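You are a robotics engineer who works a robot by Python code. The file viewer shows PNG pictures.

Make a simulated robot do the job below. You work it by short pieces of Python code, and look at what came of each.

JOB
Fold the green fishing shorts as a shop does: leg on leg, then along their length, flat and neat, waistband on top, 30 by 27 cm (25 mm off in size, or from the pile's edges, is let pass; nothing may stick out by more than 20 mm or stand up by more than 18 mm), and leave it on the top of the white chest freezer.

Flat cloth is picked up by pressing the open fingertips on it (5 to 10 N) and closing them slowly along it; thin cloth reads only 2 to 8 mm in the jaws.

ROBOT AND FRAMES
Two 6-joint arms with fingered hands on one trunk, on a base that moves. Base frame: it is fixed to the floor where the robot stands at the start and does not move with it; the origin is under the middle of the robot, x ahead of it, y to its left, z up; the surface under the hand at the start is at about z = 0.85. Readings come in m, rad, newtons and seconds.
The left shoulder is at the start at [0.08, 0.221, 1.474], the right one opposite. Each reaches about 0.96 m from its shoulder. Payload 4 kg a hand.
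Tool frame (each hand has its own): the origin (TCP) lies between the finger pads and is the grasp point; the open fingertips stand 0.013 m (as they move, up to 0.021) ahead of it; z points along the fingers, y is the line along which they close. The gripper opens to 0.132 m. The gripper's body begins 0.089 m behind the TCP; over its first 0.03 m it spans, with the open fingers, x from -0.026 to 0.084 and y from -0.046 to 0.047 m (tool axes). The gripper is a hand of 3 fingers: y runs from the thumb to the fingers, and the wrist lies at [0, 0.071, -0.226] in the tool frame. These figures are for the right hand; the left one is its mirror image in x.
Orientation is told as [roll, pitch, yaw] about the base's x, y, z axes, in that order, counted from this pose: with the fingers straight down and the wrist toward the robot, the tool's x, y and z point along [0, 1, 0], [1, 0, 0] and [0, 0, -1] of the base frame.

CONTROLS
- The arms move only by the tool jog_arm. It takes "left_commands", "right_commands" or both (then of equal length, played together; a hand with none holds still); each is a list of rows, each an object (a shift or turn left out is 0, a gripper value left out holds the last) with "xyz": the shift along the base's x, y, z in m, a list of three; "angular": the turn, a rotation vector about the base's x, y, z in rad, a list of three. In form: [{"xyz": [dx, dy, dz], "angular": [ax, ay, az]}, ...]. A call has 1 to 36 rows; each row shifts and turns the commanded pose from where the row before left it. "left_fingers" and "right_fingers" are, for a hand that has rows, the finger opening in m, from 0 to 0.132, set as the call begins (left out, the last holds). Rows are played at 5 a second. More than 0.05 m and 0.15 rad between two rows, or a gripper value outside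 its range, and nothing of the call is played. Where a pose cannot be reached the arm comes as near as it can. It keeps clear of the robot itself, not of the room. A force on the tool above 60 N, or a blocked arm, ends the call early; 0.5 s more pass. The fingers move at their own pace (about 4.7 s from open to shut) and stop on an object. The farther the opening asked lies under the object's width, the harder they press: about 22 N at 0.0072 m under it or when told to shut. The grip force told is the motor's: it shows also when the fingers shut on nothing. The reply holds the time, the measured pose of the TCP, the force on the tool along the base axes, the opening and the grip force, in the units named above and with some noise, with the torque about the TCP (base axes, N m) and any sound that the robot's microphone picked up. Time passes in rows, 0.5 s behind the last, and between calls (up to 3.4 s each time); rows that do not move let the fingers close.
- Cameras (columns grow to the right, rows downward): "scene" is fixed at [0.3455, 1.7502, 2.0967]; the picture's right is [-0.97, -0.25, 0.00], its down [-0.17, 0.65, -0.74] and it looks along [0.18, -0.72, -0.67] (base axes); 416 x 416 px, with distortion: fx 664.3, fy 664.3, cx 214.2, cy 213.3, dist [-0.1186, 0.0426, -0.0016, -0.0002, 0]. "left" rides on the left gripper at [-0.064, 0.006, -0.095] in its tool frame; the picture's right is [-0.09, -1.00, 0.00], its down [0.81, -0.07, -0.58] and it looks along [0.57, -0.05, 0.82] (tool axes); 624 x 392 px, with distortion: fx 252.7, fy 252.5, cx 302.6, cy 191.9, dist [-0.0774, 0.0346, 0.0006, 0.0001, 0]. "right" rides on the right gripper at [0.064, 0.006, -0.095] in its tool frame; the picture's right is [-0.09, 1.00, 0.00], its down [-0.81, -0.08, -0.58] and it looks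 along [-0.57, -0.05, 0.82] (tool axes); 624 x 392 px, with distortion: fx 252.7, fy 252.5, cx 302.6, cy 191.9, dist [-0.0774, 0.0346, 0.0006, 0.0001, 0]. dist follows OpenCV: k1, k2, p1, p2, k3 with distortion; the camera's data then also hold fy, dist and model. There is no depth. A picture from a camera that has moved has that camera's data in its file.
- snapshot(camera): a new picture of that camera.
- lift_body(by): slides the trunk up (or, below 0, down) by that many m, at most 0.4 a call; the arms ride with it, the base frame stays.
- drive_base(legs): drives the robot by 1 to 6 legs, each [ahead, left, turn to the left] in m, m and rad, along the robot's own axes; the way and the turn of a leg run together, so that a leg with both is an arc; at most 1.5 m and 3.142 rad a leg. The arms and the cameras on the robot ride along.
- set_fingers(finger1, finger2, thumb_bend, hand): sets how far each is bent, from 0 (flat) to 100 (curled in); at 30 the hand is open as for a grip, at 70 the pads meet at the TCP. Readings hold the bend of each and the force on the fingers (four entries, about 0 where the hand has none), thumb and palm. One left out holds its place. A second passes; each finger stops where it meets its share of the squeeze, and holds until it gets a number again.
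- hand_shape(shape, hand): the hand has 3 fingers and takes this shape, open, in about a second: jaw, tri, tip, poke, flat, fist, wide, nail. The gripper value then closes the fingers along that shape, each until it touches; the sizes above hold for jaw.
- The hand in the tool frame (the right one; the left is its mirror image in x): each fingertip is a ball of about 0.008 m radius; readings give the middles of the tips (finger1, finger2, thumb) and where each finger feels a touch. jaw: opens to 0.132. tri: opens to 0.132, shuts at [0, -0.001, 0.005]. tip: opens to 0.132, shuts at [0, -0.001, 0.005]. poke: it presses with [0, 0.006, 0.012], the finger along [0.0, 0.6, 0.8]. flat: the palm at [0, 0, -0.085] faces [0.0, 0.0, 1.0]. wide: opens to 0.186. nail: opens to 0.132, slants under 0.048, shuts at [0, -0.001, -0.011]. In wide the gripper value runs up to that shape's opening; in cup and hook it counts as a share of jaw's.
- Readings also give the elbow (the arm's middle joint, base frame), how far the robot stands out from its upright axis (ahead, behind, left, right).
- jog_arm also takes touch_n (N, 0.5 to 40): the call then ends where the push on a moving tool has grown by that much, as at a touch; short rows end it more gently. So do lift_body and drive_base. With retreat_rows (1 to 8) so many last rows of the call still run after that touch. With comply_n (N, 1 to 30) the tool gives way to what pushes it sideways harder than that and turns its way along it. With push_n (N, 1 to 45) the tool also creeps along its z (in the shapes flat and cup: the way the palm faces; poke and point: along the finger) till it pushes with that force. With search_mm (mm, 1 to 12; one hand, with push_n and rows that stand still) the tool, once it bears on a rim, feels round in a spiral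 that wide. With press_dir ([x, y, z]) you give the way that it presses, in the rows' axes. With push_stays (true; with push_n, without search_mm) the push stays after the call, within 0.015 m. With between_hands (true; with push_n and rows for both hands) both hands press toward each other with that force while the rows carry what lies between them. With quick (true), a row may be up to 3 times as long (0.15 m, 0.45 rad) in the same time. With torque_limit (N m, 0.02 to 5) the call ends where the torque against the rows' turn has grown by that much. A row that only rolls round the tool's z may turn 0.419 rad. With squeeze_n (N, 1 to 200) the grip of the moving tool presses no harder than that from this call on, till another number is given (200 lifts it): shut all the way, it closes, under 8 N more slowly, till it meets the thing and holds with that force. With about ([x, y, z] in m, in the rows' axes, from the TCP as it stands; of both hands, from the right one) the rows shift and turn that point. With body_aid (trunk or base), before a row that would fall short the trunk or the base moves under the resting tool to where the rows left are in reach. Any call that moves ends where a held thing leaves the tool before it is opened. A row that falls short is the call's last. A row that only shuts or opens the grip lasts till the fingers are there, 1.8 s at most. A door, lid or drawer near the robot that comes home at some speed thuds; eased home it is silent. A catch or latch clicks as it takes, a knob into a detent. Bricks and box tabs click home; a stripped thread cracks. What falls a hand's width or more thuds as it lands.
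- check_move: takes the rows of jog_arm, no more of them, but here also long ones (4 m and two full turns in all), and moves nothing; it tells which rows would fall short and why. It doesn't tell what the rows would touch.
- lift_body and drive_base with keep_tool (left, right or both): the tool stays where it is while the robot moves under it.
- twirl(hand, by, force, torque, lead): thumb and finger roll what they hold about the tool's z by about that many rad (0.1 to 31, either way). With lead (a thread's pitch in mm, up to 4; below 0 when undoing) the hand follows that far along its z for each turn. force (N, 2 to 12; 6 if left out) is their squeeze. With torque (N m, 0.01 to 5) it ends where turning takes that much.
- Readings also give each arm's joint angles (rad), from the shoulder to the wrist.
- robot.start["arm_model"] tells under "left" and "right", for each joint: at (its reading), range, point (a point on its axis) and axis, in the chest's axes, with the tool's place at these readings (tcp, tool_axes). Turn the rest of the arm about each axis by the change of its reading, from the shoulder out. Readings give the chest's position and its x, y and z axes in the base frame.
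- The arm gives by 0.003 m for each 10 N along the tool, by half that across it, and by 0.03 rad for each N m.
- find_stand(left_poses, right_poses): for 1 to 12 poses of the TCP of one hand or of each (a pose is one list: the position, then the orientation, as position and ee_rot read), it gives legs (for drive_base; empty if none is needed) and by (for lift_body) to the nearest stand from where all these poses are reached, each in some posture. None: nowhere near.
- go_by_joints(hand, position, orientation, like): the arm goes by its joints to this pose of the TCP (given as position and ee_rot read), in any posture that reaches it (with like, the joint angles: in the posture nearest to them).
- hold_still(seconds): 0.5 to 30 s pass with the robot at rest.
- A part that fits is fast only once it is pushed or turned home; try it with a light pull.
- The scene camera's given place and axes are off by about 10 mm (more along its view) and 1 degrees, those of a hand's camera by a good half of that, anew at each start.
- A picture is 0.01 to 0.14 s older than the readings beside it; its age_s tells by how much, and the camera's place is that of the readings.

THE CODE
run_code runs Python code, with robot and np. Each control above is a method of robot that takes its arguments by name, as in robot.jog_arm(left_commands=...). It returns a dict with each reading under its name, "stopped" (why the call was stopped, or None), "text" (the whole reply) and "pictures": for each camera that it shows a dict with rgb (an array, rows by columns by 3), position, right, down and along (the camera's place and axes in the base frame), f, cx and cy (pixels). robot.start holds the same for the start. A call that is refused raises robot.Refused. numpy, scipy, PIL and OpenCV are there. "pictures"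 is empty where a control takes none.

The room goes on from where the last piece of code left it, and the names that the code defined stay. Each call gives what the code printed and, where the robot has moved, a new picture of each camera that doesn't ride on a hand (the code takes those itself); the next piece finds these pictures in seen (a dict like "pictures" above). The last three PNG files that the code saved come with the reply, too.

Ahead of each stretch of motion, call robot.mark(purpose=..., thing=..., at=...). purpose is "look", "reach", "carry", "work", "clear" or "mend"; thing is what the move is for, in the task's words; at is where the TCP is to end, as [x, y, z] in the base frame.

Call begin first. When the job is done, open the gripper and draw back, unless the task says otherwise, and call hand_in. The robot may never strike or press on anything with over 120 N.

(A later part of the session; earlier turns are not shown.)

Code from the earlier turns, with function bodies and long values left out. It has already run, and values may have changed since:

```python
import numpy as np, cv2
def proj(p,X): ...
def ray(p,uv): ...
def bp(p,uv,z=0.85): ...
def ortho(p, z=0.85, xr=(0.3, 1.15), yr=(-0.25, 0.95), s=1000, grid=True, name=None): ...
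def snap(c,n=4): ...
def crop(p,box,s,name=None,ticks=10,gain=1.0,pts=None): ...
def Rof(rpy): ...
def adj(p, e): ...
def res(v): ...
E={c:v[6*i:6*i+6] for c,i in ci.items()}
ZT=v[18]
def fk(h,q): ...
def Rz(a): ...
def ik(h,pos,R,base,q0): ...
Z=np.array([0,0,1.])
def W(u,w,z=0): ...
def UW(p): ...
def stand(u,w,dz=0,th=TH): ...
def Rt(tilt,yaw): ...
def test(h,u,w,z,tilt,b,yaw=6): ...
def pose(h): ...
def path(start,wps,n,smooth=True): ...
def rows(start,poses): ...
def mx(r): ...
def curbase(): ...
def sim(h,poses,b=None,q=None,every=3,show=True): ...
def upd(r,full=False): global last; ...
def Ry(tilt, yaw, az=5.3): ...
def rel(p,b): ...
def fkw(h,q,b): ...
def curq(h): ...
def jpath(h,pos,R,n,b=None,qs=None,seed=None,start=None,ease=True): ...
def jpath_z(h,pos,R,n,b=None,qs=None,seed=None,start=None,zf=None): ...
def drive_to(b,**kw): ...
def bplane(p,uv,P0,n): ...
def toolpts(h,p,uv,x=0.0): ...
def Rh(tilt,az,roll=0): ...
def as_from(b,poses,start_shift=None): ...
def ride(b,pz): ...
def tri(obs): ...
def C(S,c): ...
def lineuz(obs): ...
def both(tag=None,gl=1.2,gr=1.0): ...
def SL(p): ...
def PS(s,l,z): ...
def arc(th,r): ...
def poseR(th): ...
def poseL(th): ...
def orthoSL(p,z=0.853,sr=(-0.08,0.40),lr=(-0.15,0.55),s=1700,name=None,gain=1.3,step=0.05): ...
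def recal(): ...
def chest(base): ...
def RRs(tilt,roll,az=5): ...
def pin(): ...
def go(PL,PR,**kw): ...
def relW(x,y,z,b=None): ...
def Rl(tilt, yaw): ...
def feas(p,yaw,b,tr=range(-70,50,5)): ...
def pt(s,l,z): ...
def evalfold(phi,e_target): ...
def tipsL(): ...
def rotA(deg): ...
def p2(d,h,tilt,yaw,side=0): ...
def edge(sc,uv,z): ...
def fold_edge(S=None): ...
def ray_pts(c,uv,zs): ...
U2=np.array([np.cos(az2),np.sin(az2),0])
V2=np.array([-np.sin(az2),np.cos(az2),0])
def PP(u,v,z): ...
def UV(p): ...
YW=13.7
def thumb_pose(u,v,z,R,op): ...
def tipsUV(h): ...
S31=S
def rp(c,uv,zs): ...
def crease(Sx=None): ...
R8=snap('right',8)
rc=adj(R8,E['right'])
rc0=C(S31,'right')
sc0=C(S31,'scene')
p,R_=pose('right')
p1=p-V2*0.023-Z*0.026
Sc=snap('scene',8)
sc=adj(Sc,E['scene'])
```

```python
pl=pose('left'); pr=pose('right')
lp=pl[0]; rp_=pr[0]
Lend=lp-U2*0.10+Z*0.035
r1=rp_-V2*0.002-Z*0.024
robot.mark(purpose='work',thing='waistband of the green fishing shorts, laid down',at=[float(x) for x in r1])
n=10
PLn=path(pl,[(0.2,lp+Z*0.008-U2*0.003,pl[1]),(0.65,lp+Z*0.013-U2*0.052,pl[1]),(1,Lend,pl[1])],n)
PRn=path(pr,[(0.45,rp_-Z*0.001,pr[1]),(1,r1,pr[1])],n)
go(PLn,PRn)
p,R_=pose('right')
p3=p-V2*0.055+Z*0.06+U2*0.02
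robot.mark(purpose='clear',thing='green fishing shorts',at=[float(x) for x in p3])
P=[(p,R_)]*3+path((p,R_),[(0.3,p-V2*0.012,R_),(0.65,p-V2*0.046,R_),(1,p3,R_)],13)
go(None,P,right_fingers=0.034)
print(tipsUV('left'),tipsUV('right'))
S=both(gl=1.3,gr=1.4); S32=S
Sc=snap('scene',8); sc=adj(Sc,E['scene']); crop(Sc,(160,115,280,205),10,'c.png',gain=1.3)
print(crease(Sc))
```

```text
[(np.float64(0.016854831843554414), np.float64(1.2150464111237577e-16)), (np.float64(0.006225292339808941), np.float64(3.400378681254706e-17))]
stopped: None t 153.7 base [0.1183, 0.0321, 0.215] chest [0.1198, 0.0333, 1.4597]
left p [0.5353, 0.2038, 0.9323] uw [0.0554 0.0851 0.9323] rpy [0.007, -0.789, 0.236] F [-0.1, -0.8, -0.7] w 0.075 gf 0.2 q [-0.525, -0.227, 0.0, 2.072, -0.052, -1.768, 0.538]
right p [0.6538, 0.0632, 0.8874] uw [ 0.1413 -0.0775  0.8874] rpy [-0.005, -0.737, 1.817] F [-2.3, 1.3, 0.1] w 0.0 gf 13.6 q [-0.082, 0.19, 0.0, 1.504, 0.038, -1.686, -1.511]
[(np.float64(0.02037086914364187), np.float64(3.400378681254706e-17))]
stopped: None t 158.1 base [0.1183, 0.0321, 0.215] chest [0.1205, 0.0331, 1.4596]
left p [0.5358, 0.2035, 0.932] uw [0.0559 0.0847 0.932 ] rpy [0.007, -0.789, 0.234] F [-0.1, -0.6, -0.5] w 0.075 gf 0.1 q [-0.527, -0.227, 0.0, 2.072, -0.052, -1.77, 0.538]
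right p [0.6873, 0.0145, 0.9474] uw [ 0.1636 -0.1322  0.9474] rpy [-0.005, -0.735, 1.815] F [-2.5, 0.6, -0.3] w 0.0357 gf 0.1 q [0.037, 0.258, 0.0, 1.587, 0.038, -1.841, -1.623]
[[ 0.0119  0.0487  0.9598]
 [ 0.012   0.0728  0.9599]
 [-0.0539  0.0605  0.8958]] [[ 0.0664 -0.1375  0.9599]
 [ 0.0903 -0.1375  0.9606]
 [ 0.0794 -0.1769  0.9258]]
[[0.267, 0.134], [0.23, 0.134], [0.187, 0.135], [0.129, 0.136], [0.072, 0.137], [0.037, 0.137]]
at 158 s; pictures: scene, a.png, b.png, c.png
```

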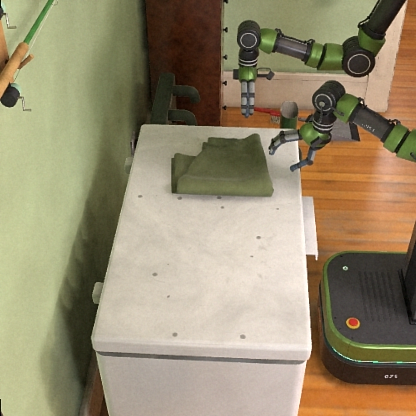

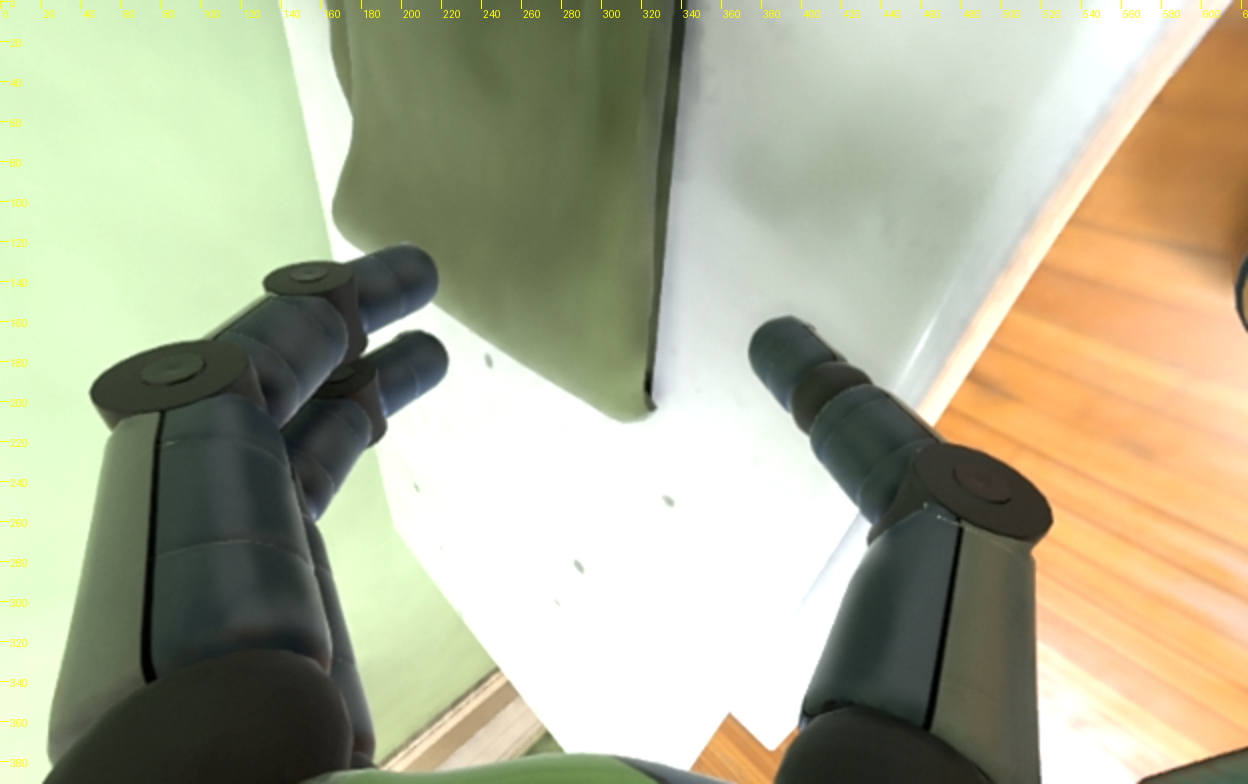

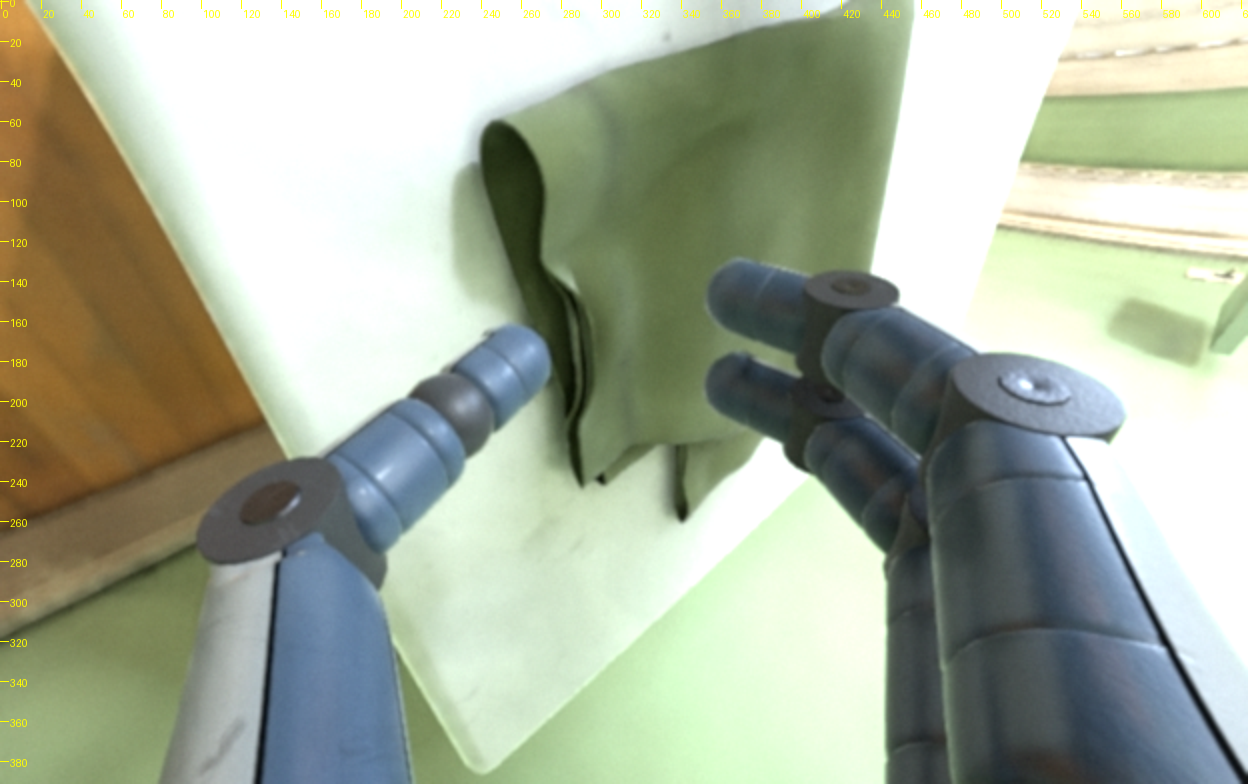

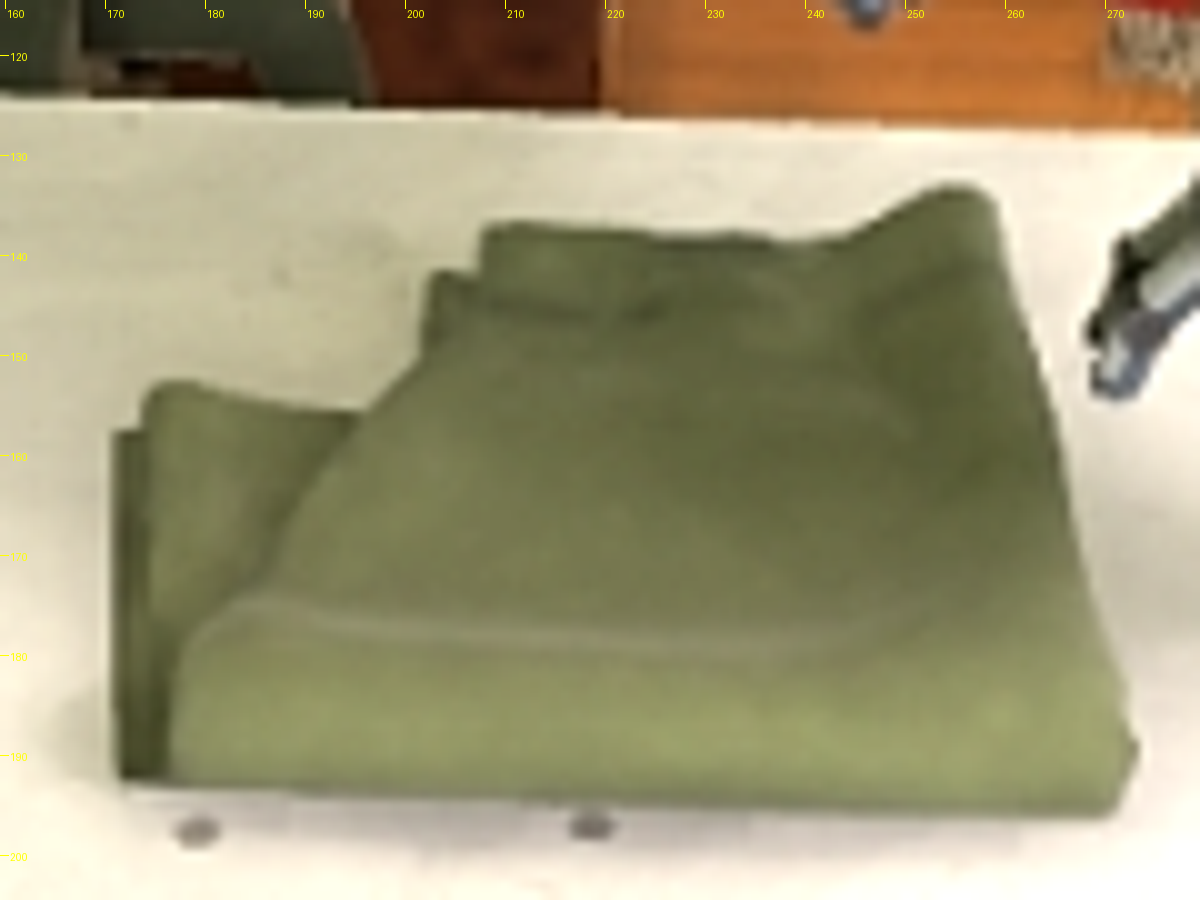

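```python
L8=snap('left',8); R8=snap('right',8); lc=adj(L8,E['left']); rc=adj(R8,E['right'])
crop(R8,(220,0,480,280),4,'a.png',gain=1.3,ticks=10)
crop(L8,(140,0,360,230),4,'b.png',gain=1.3,ticks=10)
def green(P_):
    im=P_['rgb'].astype(float); return (im[...,1]-im[...,2])/(im.sum(-1)+1)
def edge_row(P_,v,u0,u1):
    g=green(P_)[v-1:v+2,u0:u1].mean(0); b=P_['rgb'][v-1:v+2,u0:u1].astype(float).mean((0,2))
    d=np.diff(b); i=int(np.argmax(d)); w=np.clip(d[max(i-2,0):i+3],0,None); xs=np.arange(max(i-2,0),max(i-2,0)+len(w))
    return u0+(xs*w).sum()/w.sum()+0.5
def roll_h(cam,uv,cre,scn,zt=ZT):
    # circle of diameter h on the lid, tangent to the scene ray (from the fold side) and to this camera's ray (over the crest)
    o=UV(np.array(cam['position'])); q=UV(bp(cam,[uv],0.87))[0]; d=q-o
    so=UV(np.array(scn['position'])); cre=np.array(cre); best=None
    for h in np.arange(0.012,0.07,0.0005):
        r=h/2; u=q[0]
        for it in range(3):
            vc=np.interp(u,cre[::-1,0],cre[::-1,1]); sd=np.array([vc-so[1],zt+0.007-so[2]]); sd/=np.linalg.norm(sd); nrm=np.array([sd[1],-sd[0]]); nrm*=np.sign(nrm[1])
            cz=zt+r; cv=vc+(r-nrm[1]*(cz-zt-0.007))/nrm[0]
            d2=d[1:]/np.linalg.norm(d[1:]); t=((np.array([cv,cz])-o[1:])@d2)/np.linalg.norm(d[1:]); u=o[0]+t*d[0]
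        n2_=np.array([-d2[1],d2[0]]); n2_*=np.sign(n2_[1]); gap=-(np.array([cv,cz])-o[1:])@n2_-r
        if best is None or abs(gap)<best[0]: best=(abs(gap),round(u,3),round(h,4),round(cv+r,3))
    return best[1:]
cr=crease(Sc)
for v in (5,30,60,90,120):
    u=edge_row(R8,v,425,475); print('now',v,round(u,1),roll_h(rc,(u,v),cr,sc))
cr0=crease(S31['scene'])
for v in (45,70,100,130,145):
    u=edge_row(S31['right'],v,455,500); print('before',v,round(u,1),roll_h(rc0,(u,v),cr0,sc0))
for a_,b_ in [((290,243),(207.7,137.3)),((301,241),(203,141.5)),((341,260),(175,152.7))]:
    X,e=tri([(rc,[a_]),(sc,[b_])]); print(UV(X).round(3),e)
```

```text
now 5 457.3 (np.float64(0.017), np.float64(0.0335), np.float64(0.139))
now 30 453.6 (np.float64(0.04), np.float64(0.0355), np.float64(0.14))
now 60 449.1 (np.float64(0.071), np.float64(0.037), np.float64(0.14))
now 90 443.4 (np.float64(0.106), np.float64(0.038), np.float64(0.14))
now 120 437.7 (np.float64(0.146), np.float64(0.0385), np.float64(0.14))
before 45 490.1 (np.float64(0.018), np.float64(0.037), np.float64(0.161))
before 70 484.6 (np.float64(0.041), np.float64(0.0385), np.float64(0.162))
before 100 475.6 (np.float64(0.071), np.float64(0.037), np.float64(0.163))
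before 130 466.6 (np.float64(0.106), np.float64(0.036), np.float64(0.164))
before 145 462.7 (np.float64(0.126), np.float64(0.036), np.float64(0.164))
[ 0.201 -0.128  0.867] [0.0007, 0.0007]
[ 0.215 -0.111  0.862] [0.001, 0.001]
[ 0.299 -0.048  0.863] [0.0004, 0.0004]
at 158 s; pictures: a.png, b.png
```

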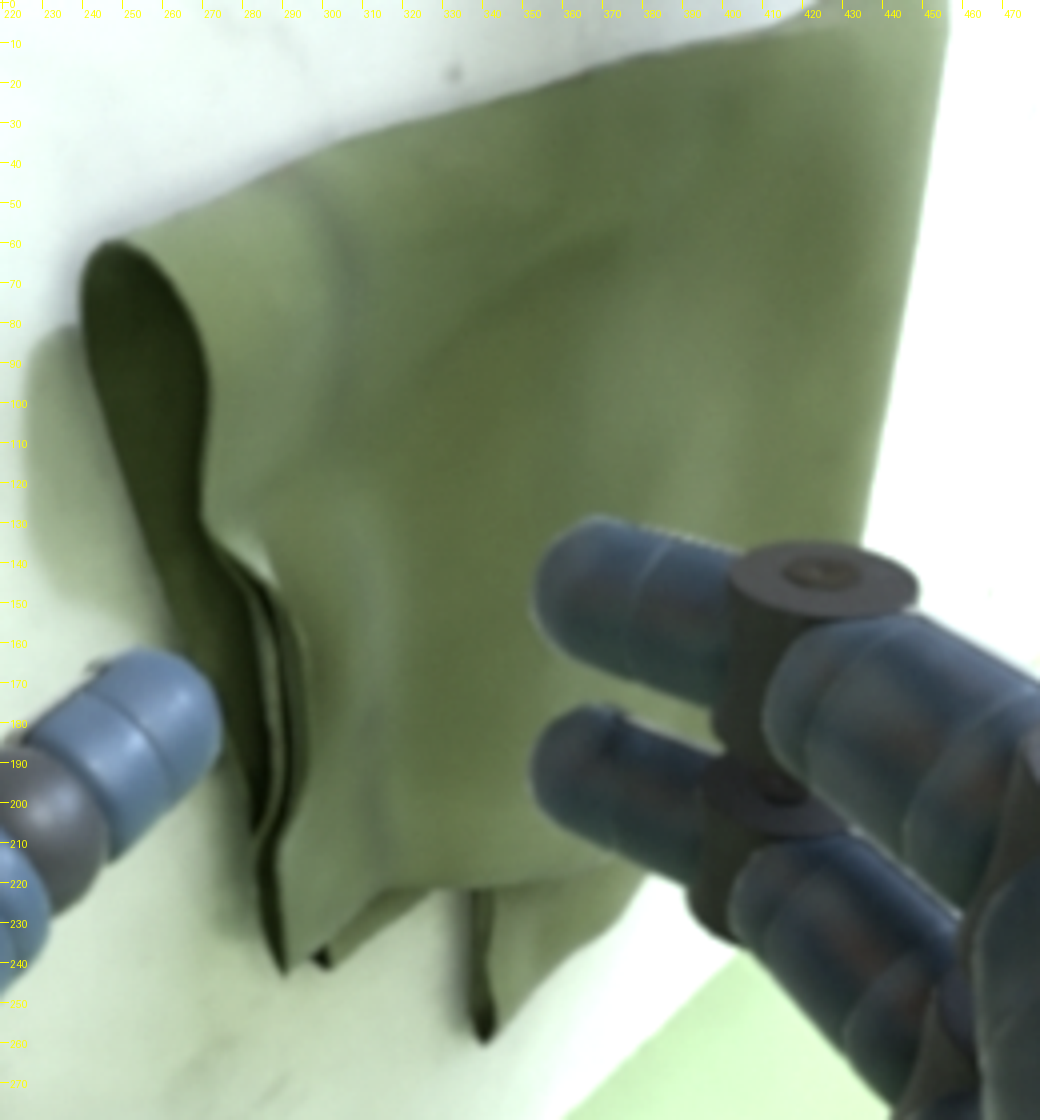

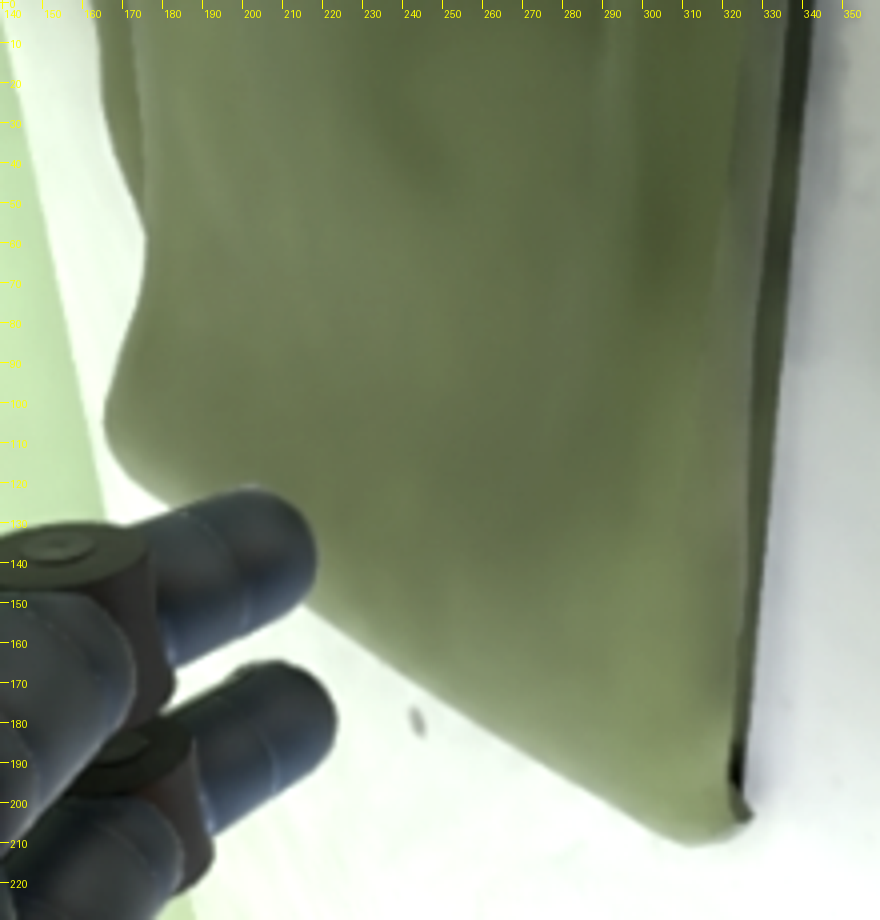

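```python
def atu(cam,uv,us): return [UV(bplane(cam,[uv],PP(u,0,0),U2))[0].round(3).tolist() for u in us]
print('now crest',atu(lc,(165,105),(0.265,0.275,0.285)))
print('now valley',atu(lc,(176,58),(0.25,0.26,0.27)))
print('now flap edge',atu(lc,(172,2),(0.23,0.24,0.25)))
lc0=C(S31,'left')
print('before crest',atu(lc0,(161,120),(0.265,0.275,0.285)))
print('before valley',atu(lc0,(164.5,55),(0.25,0.26,0.27)))
# scene points on the flap's far edge, matched by epipolar distance to the left camera's silhouette
edge=[(176.5,190),(177,183),(178.5,178.5),(181,176),(184,173.5),(186.5,170),(189,165),(192,160),(196,155),(201,151)]
sil=np.array([(172,0),(173,15),(175,35),(176,58),(174,72),(170,85),(166,98),(165,106),(167,114),(172,121)],float)
sil=np.stack([np.interp(np.linspace(0,9,200),np.arange(10),sil[:,i]) for i in (0,1)],1)
for e_ in edge:
    zs=np.arange(0.85,0.91,0.0005); X=np.array([bp(sc,[e_],z)[0] for z in zs]); uv=proj(lc,X)[0]
    d=np.linalg.norm(uv[:,None]-sil[None],axis=2).min(1); i=d.argmin(); print(e_,UV(X[i]).round(3),round(d[i],1))
# waist edge
for uv in [(239,75),(246,110),(259,145),(268,170),(282,205)]: print('bottom layer',uv,rp(rc,uv,(0.851,0.856)))
for uv in [(271,95),(269,128),(293,155),(295,185),(289,215)]: print('top layer',uv,rp(rc,uv,(0.86,0.868,0.876,0.884)))
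for uv in [(255,133),(240,138.7),(228,138),(218,137.3)]: print('scene',uv,rp(sc,uv,(0.86,0.868,0.876,0.884)))
```

```text
now crest [[0.265, 0.108, 0.894], [0.275, 0.111, 0.891], [0.285, 0.114, 0.888]]
now valley [[0.25, 0.05, 0.876], [0.26, 0.052, 0.872], [0.27, 0.053, 0.868]]
now flap edge [[0.23, -0.005, 0.878], [0.24, -0.005, 0.874], [0.25, -0.006, 0.87]]
before crest [[0.265, 0.147, 0.889], [0.275, 0.151, 0.886], [0.285, 0.154, 0.883]]
before valley [[0.25, 0.069, 0.875], [0.26, 0.071, 0.872], [0.27, 0.072, 0.868]]
(176.5, 190) [0.282 0.145 0.875] 7.7
(177, 183) [0.281 0.129 0.888] 0.2
(178.5, 178.5) [0.278 0.11  0.889] 0.1
(181, 176) [0.272 0.09  0.883] 0.1
(184, 173.5) [0.265 0.068 0.875] 0.2
(186.5, 170) [0.259 0.047 0.871] 0.2
(189, 165) [0.253 0.022 0.871] 0.3
(192, 160) [ 0.245 -0.002  0.872] 0.1
(196, 155) [ 0.233 -0.01   0.885] 10.6
(201, 151) [ 0.218 -0.012  0.899] 21.4
bottom layer (239, 75) [[0.044, -0.135, 0.851], [0.043, -0.138, 0.856]]
bottom layer (246, 110) [[0.068, -0.135, 0.851], [0.067, -0.138, 0.856]]
bottom layer (259, 145) [[0.098, -0.131, 0.851], [0.095, -0.133, 0.856]]
bottom layer (268, 170) [[0.123, -0.127, 0.851], [0.119, -0.13, 0.856]]
bottom layer (282, 205) [[0.165, -0.119, 0.851], [0.161, -0.122, 0.856]]
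top layer (271, 95) [[0.061, -0.118, 0.86], [0.058, -0.123, 0.868], [0.056, -0.129, 0.876], [0.054, -0.134, 0.884]]
top layer (269, 128) [[0.084, -0.124, 0.86], [0.08, -0.129, 0.868], [0.077, -0.134, 0.876], [0.073, -0.139, 0.884]]
top layer (293, 155) [[0.114, -0.105, 0.86], [0.109, -0.111, 0.868], [0.104, -0.117, 0.876], [0.099, -0.123, 0.884]]
top layer (295, 185) [[0.144, -0.107, 0.86], [0.138, -0.113, 0.868], [0.131, -0.119, 0.876], [0.125, -0.125, 0.884]]
top layer (289, 215) [[0.173, -0.119, 0.86], [0.165, -0.124, 0.868], [0.157, -0.129, 0.876], [0.149, -0.135, 0.884]]
scene (255, 133) [[0.05, -0.169, 0.86], [0.051, -0.157, 0.868], [0.052, -0.146, 0.876], [0.052, -0.134, 0.884]]
scene (240, 138.7) [[0.099, -0.135, 0.86], [0.099, -0.124, 0.868], [0.1, -0.112, 0.876], [0.1, -0.101, 0.884]]
scene (228, 138) [[0.137, -0.137, 0.86], [0.137, -0.126, 0.868], [0.137, -0.115, 0.876], [0.137, -0.103, 0.884]]
scene (218, 137.3) [[0.169, -0.14, 0.86], [0.169, -0.129, 0.868], [0.169, -0.117, 0.876], [0.169, -0.106, 0.884]]
at 158 s; pictures: none, as the robot has not moved
```

```python
pl=pose('left'); pr=pose('right')
RLb=Rl(-45,YW); RRb=Rl(-42,YW+72)
Lp=thumb_pose(0.232,0.120,0.902,RLb,0.04); Rp=thumb_pose(0.172,-0.088,0.884,RRb,0.036)
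Lq=thumb_pose(0.232,0.120,0.862,RLb,0.04); Rq=thumb_pose(0.172,-0.088,0.860,RRb,0.036)
n=13
PLn=path(pl,[(0.3,thumb_pose(0.0,0.075,0.925,RLb,0.06)[0],RLb),(0.75,thumb_pose(0.195,0.115,0.925,RLb,0.04)[0],RLb),(1,Lp[0],RLb)],n)
PRn=path(pr,[(0.65,thumb_pose(0.16,-0.10,0.91,RRb,0.036)[0],RRb),(1,Rp[0],RRb)],n)
sim('left',PLn+[Lq],every=6); sim('right',PRn+[Rq],every=6)
print(robot.check_move(left_commands=rows(pl,PLn+[Lq]),right_commands=rows(pr,PRn+[Rq]))['text'])
```

```text
left 0 [0.063 0.088 0.941] q [-0.51 -0.21  2.08 -0.05 -1.8   0.52] err 0.000 marg 0.21 elb [-0.34  0.25  1.08] wr [-0.05  0.08  1.15]
left 6 [0.205 0.126 0.953] q [-0.26  0.11  1.78 -0.03 -1.81  0.27] err 0.000 marg 0.20 elb [-0.23  0.21  1.09] wr [0.1  0.12 1.16]
left 12 [0.327 0.151 0.925] q [-0.15  0.42  1.28 -0.02 -1.61  0.17] err 0.000 marg 0.40 elb [-0.12  0.2   1.13] wr [0.22 0.15 1.13]
left 13 [0.327 0.151 0.885] q [-0.15  0.42  1.15 -0.02 -1.49  0.18] err 0.000 marg 0.52 elb [-0.12  0.2   1.13] wr [0.22 0.15 1.09]
right 0 [ 0.178 -0.119  0.947] q [ 0.01  0.29  1.55  0.04 -1.83 -1.56] err 0.000 marg 0.18 elb [-0.16 -0.21  1.11] wr [ 0.18 -0.22  1.16]
right 6 [ 0.241 -0.062  0.935] q [-0.11  0.41  1.33  0.03 -1.73 -1.22] err 0.000 marg 0.28 elb [-0.12 -0.19  1.13] wr [ 0.22 -0.16  1.15]
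right 12 [ 0.26  -0.042  0.905] q [-0.14  0.46  1.17  0.03 -1.61 -1.14] err 0.000 marg 0.40 elb [-0.11 -0.19  1.14] wr [ 0.23 -0.14  1.12]
right 13 [ 0.26  -0.042  0.881] q [-0.14  0.47  1.08  0.03 -1.54 -1.14] err 0.000 marg 0.47 elb [-0.11 -0.18  1.14] wr [ 0.23 -0.14  1.1 ]
every row is in reach
left fingertips at the last pose, as now bent (base frame): [[0.824, 0.323, 0.913], [0.818, 0.346, 0.913], [0.757, 0.319, 0.849]]
right fingertips at the last pose, as now bent (base frame): [[0.751, 0.145, 0.894], [0.775, 0.144, 0.894], [0.76, 0.105, 0.86]]
at 158 s; pictures: scene
```

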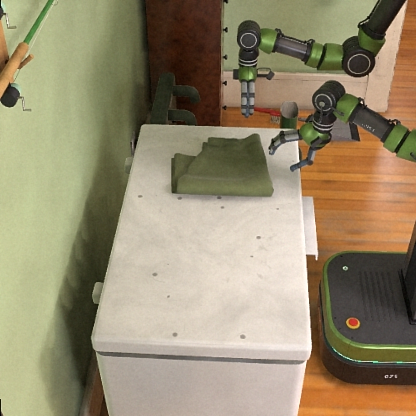

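```python
Lp2=thumb_pose(0.232,0.120,0.874,RLb,0.04); Rp2=thumb_pose(0.172,-0.088,0.871,RRb,0.036)
robot.mark(purpose='work',thing='fold of the green fishing shorts, pressed flat',at=[float(x) for x in thumb_pose(0.232,0.120,0.866,RLb,0.04)[0]])
n=17
PLn=path(pl,[(0.22,thumb_pose(0.0,0.075,0.925,RLb,0.06)[0],RLb),(0.58,thumb_pose(0.195,0.115,0.925,RLb,0.04)[0],RLb),(0.76,Lp[0],RLb),(1,Lp2[0],RLb)],n)
PRn=path(pr,[(0.5,thumb_pose(0.16,-0.10,0.91,RRb,0.036)[0],RRb),(0.76,Rp[0],RRb),(1,Rp2[0],RRb)],n)
go(PLn,PRn,left_fingers=0.04)
print(tipsUV('left'),tipsUV('right'))
p,R_=pose('left'); go(path((p,R_),[(1,p-Z*0.014,R_)],6),None,touch_n=8)
p,R_=pose('right'); go(None,path((p,R_),[(1,p-Z*0.012,R_)],6),touch_n=4)
print(tipsUV('left'),tipsUV('right'))
S=both(gl=1.3,gr=1.4)
Sc=snap('scene',8); sc=adj(Sc,E['scene']); crop(Sc,(160,115,280,205),10,'c.png',gain=1.3)
```

```text
[(np.float64(0.038081629647449204), np.float64(0.0016353444515946713)), (np.float64(0.0192593615782191), np.float64(0.037168376564730994))]
stopped: None t 161.9 base [0.1183, 0.0321, 0.215] chest [0.1217, 0.0337, 1.4597]
left p [0.7872, 0.3257, 0.8972] uw [0.3275 0.1505 0.8972] rpy [-0.007, -0.784, 0.243] F [-0.7, 0.3, 1.9] w 0.0393 gf 0.0 q [-0.15, 0.419, 0.0, 1.194, -0.01, -1.524, 0.173]
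right p [0.7618, 0.1234, 0.8915] uw [ 0.2596 -0.0417  0.8915] rpy [0.005, -0.735, 1.498] F [-1.7, 1.5, -0.7] w 0.0357 gf 0.1 q [-0.141, 0.463, 0.0, 1.122, 0.033, -1.571, -1.145]
[[0.2726 0.107  0.9141]
 [0.2739 0.1317 0.9123]
 [0.2317 0.1201 0.8739]] [[ 0.1718 -0.0466  0.904 ]
 [ 0.1946 -0.0539  0.9046]
 [ 0.172  -0.088   0.8699]]
[(np.float64(0.0023333333333334094), np.float64(9.707595614825128e-17))]
stopped: stopped in row 6 (left hand): the force on the tool changed by as much as was asked; the commanded pose now lies on the row's line, as far along as the tool got t 163.9 base [0.1183, 0.0321, 0.215] chest [0.1212, 0.0334, 1.4597]
left p [0.7879, 0.3252, 0.89] uw [0.3281 0.1499 0.89  ] rpy [-0.007, -0.782, 0.243] F [-0.3, -0.8, 6.5] w 0.039 gf 0.0 q [-0.15, 0.426, 0.0, 1.162, -0.01, -1.503, 0.175]
right p [0.7618, 0.1232, 0.8914] uw [ 0.2596 -0.0419  0.8914] rpy [0.005, -0.733, 1.497] F [-1.5, 1.6, -0.5] w 0.0357 gf 0.2 q [-0.141, 0.464, 0.0, 1.119, 0.033, -1.571, -1.145]
[(np.float64(0.0020000000000000018), np.float64(1.2599885897191851e-16))]
stopped: stopped in row 6 (right hand): the force on the tool changed by as much as was asked; the commanded pose now lies on the row's line, as far along as the tool got t 166.0 base [0.1182, 0.0321, 0.215] chest [0.1212, 0.0335, 1.4597]
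left p [0.788, 0.3254, 0.8917] uw [0.3282 0.1501 0.8917] rpy [-0.007, -0.784, 0.243] F [1.0, -0.5, 4.8] w 0.0405 gf 0.1 q [-0.15, 0.424, 0.0, 1.168, -0.01, -1.504, 0.175]
right p [0.7622, 0.1228, 0.8838] uw [ 0.2599 -0.0424  0.8838] rpy [0.005, -0.733, 1.499] F [-2.0, 1.4, 2.1] w 0.0345 gf 0.2 q [-0.14, 0.468, 0.0, 1.091, 0.033, -1.546, -1.147]
[[0.2733 0.1066 0.9086]
 [0.2746 0.1313 0.9068]
 [0.2323 0.1192 0.8677]] [[ 0.1721 -0.0472  0.8963]
 [ 0.1948 -0.0545  0.8969]
 [ 0.1725 -0.0866  0.8638]]
at 166 s; pictures: scene, a.png, b.png, c.png
```

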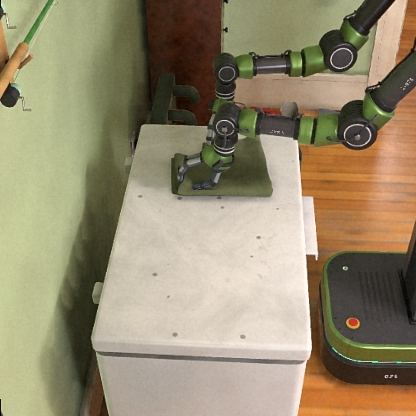

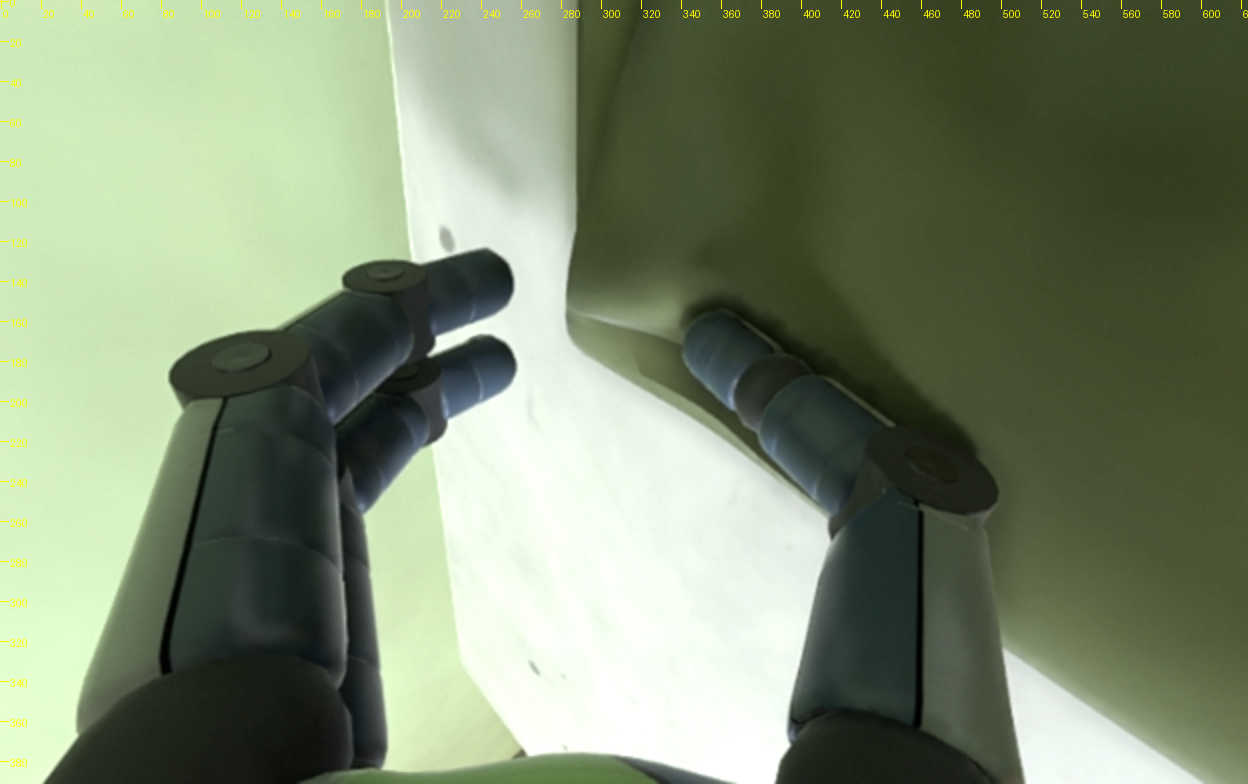

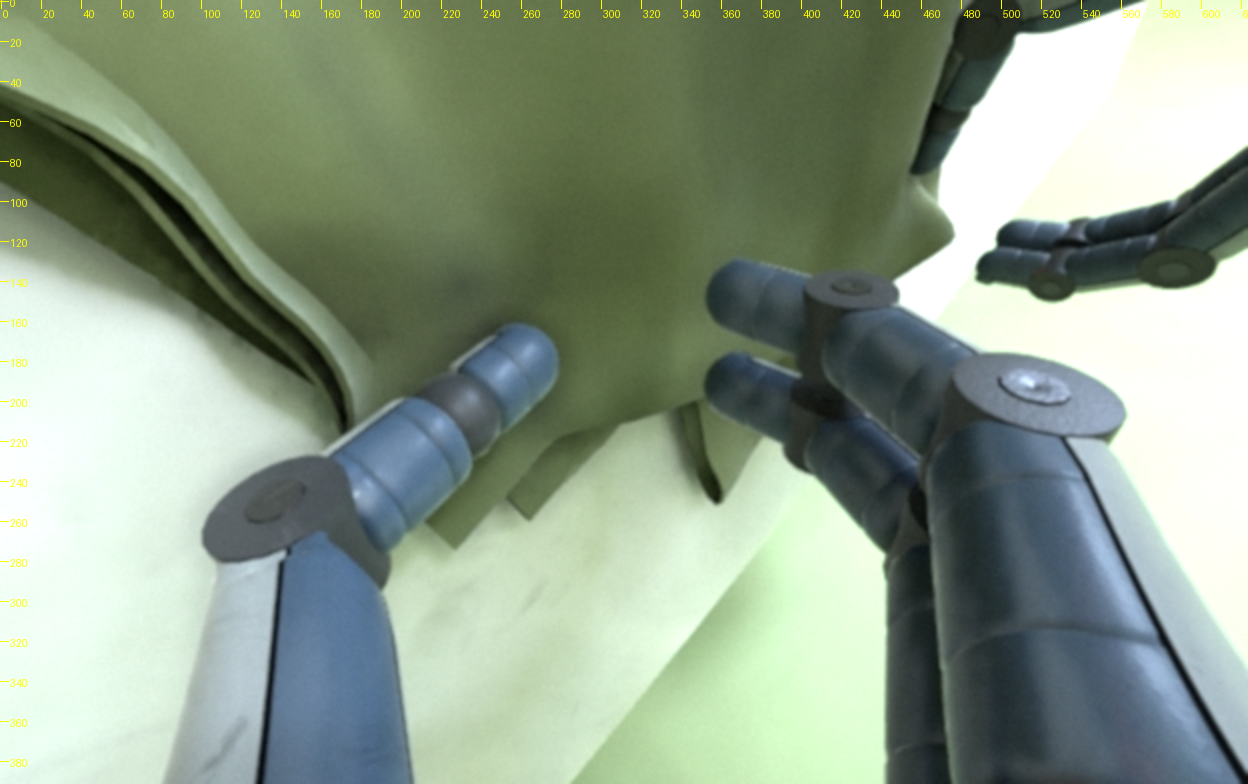

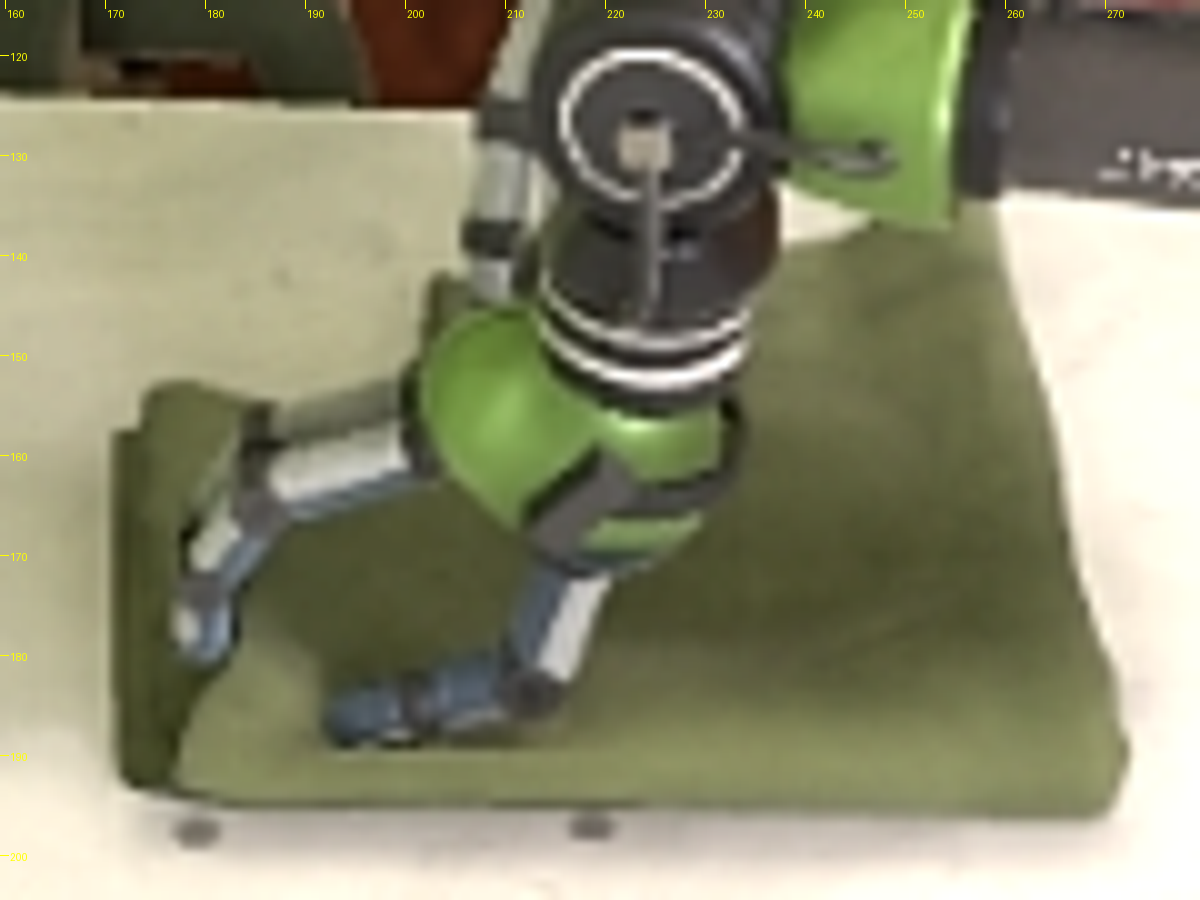

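```python
pl=pose('left'); pr=pose('right')
r1=pr[0]-V2*0.013-Z*0.0015
l1=pl[0]+Z*0.045-U2*0.03
robot.mark(purpose='work',thing='far waist corner of the green fishing shorts, drawn straight',at=[float(x) for x in r1])
PRn=path(pr,[(1,r1,pr[1])],4)+[(r1,pr[1])]*6
PLn=[pl]*4+path(pl,[(0.5,pl[0]+Z*0.028-U2*0.004,pl[1]),(1,l1,pl[1])],6)
go(PLn,PRn)
print(tipsUV('left'),tipsUV('right'))
S=both(gl=1.3,gr=1.4)
Sc=snap('scene',8); sc=adj(Sc,E['scene']); crop(Sc,(160,115,280,205),10,'c.png',gain=1.3)
print(crease(Sc))
```

```text
[(np.float64(0.012559479770295295), np.float64(9.707595614825128e-17)), (np.float64(0.0032715630820756175), np.float64(2.4210410186520765e-17))]
stopped: None t 168.7 base [0.1183, 0.0321, 0.215] chest [0.1209, 0.034, 1.4597]
left p [0.7588, 0.3185, 0.9352] uw [0.2982 0.1495 0.9352] rpy [-0.007, -0.784, 0.243] F [0.0, -0.4, -0.6] w 0.039 gf 0.1 q [-0.161, 0.335, 0.0, 1.428, -0.012, -1.676, 0.182]
right p [0.7656, 0.1115, 0.8842] uw [ 0.2608 -0.0542  0.8842] rpy [0.003, -0.735, 1.499] F [-3.0, 3.3, 7.0] w 0.0351 gf 0.1 q [-0.117, 0.466, 0.0, 1.096, 0.035, -1.546, -1.169]
[[0.2433 0.1068 0.9521]
 [0.2446 0.1315 0.9503]
 [0.2025 0.1191 0.9122]] [[ 0.1727 -0.059   0.8967]
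 [ 0.1955 -0.0663  0.8973]
 [ 0.1732 -0.0994  0.8639]]
[[0.267, 0.139], [0.23, 0.137], [0.187, 0.135], [0.129, 0.134], [0.072, 0.132], [0.037, 0.132]]
at 169 s; pictures: scene, a.png, b.png, c.png
```

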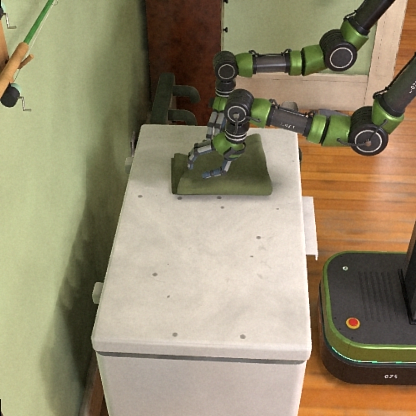

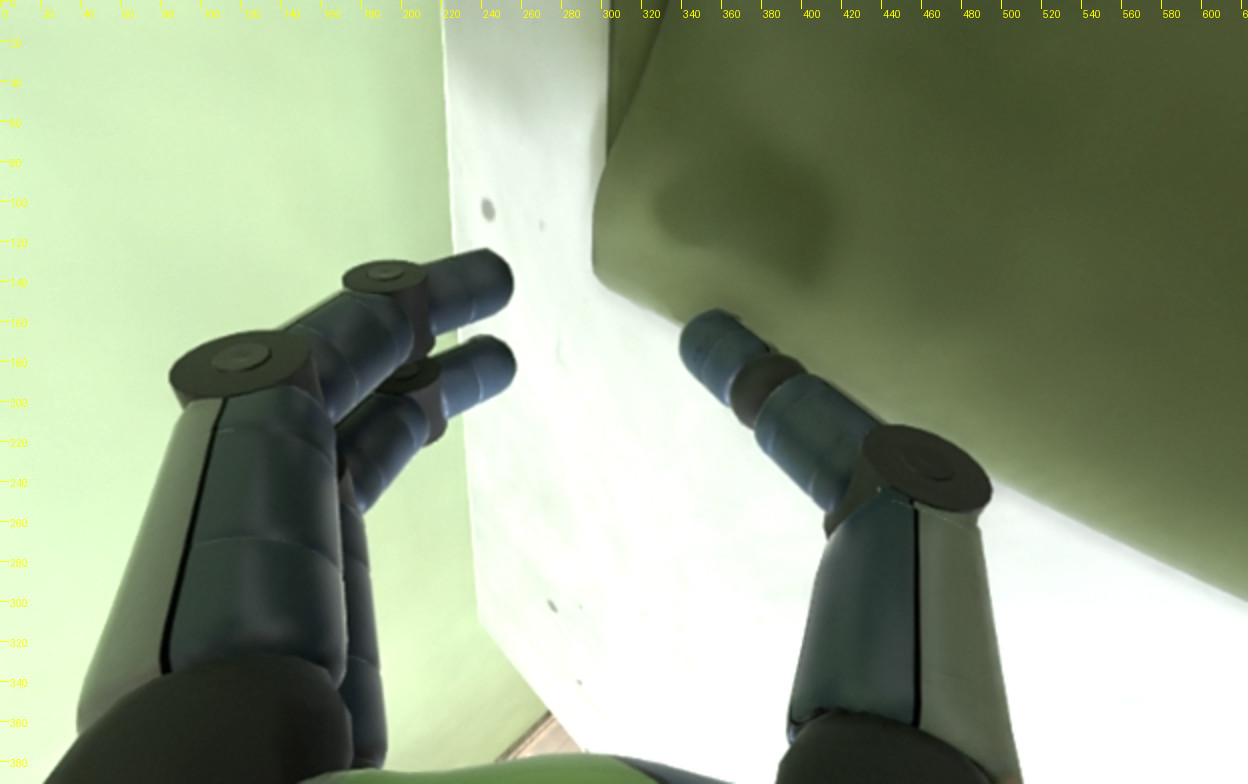

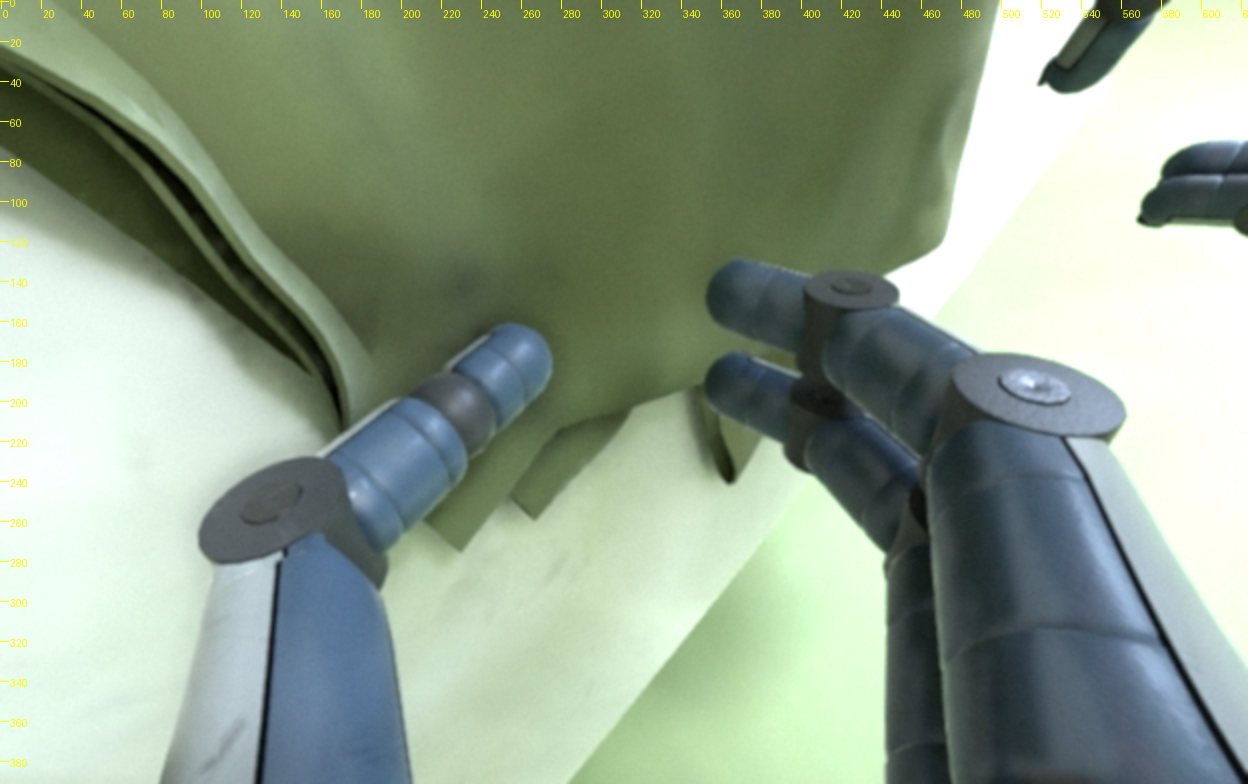

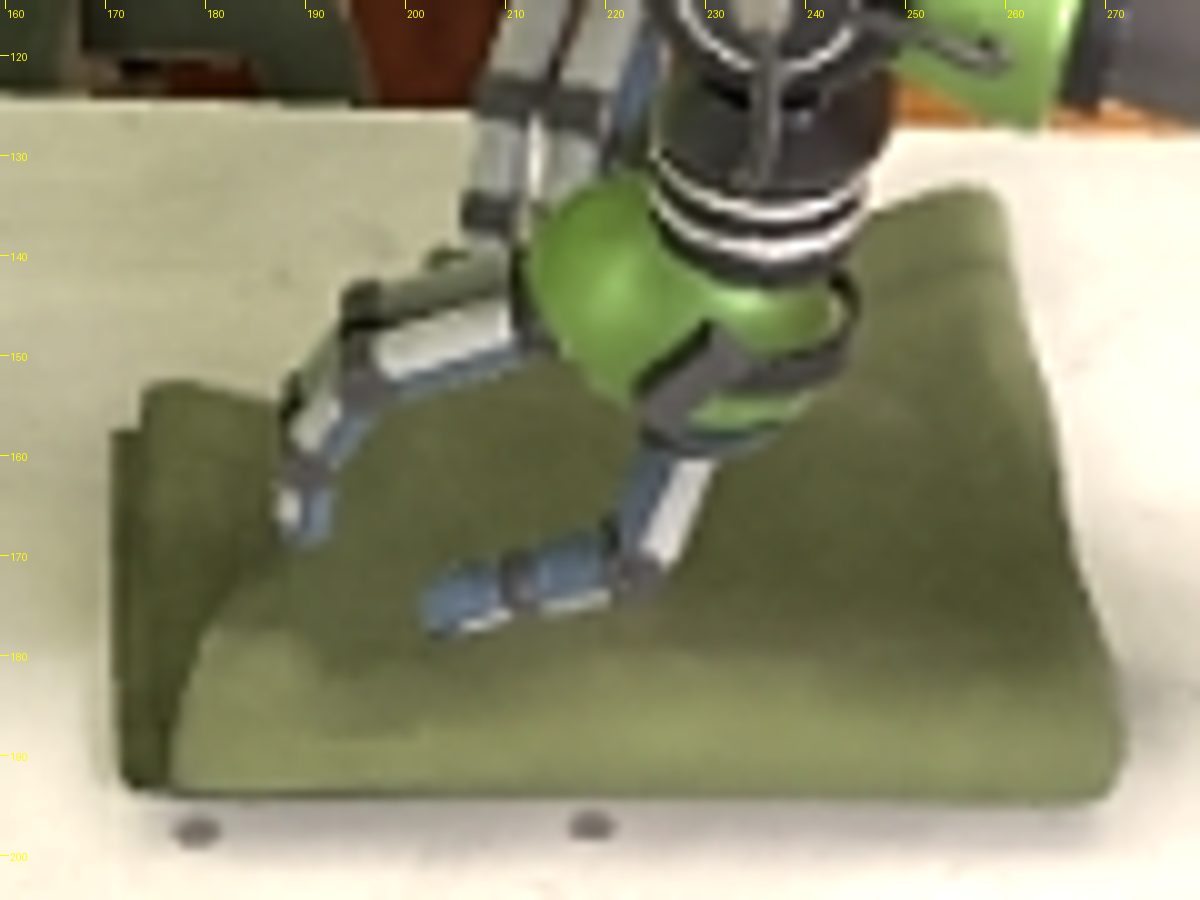

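```python
L8=snap('left',8); R8=snap('right',8); lc=adj(L8,E['left']); rc=adj(R8,E['right'])
cr=crease(Sc)
for v in (3,20,40,60,80,100,115):
    u=edge_row(R8,v,455,510); print('now',v,round(u,1),roll_h(rc,(u,v),cr,sc))
def far_edge(edge,sil,cam):
    sil=np.array(sil,float); n_=len(sil); sil=np.stack([np.interp(np.linspace(0,n_-1,300),np.arange(n_),sil[:,i]) for i in (0,1)],1)
    for e_ in edge:
        zs=np.arange(0.85,0.91,0.0005); X=np.array([bp(sc,[e_],z)[0] for z in zs]); uv=proj(cam,X)[0]
        d=np.linalg.norm(uv[:,None]-sil[None],axis=2).min(1); i=d.argmin(); print(e_,UV(X[i]).round(3),round(d[i],1))
far_edge([(177,189),(178,184),(179.5,179),(182,174.5),(185.5,171)],[(334,0),(322,35),(310,62),(302,82),(297,100),(295.5,120),(296,135),(302,144)],lc)
crop(R8,(400,0,540,160),6,'b.png',gain=1.2,ticks=10)
```

```text
now 3 498.8 (np.float64(0.181), np.float64(0.0345), np.float64(0.138))
now 20 495.1 (np.float64(0.193), np.float64(0.034), np.float64(0.138))
now 40 490.3 (np.float64(0.207), np.float64(0.0335), np.float64(0.138))
now 60 485.4 (np.float64(0.224), np.float64(0.0325), np.float64(0.139))
now 80 480.3 (np.float64(0.244), np.float64(0.031), np.float64(0.139))
now 100 476.3 (np.float64(0.265), np.float64(0.03), np.float64(0.14))
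now 115 473.2 (np.float64(0.283), np.float64(0.0295), np.float64(0.14))
(177, 189) [0.281 0.138 0.873] 0.2
(178, 184) [0.279 0.125 0.881] 0.2
(179.5, 179) [0.276 0.107 0.885] 0.2
(182, 174.5) [0.269 0.088 0.887] 0.1
(185.5, 171) [0.259 0.084 0.897] 0.1
at 169 s; pictures: b.png
```

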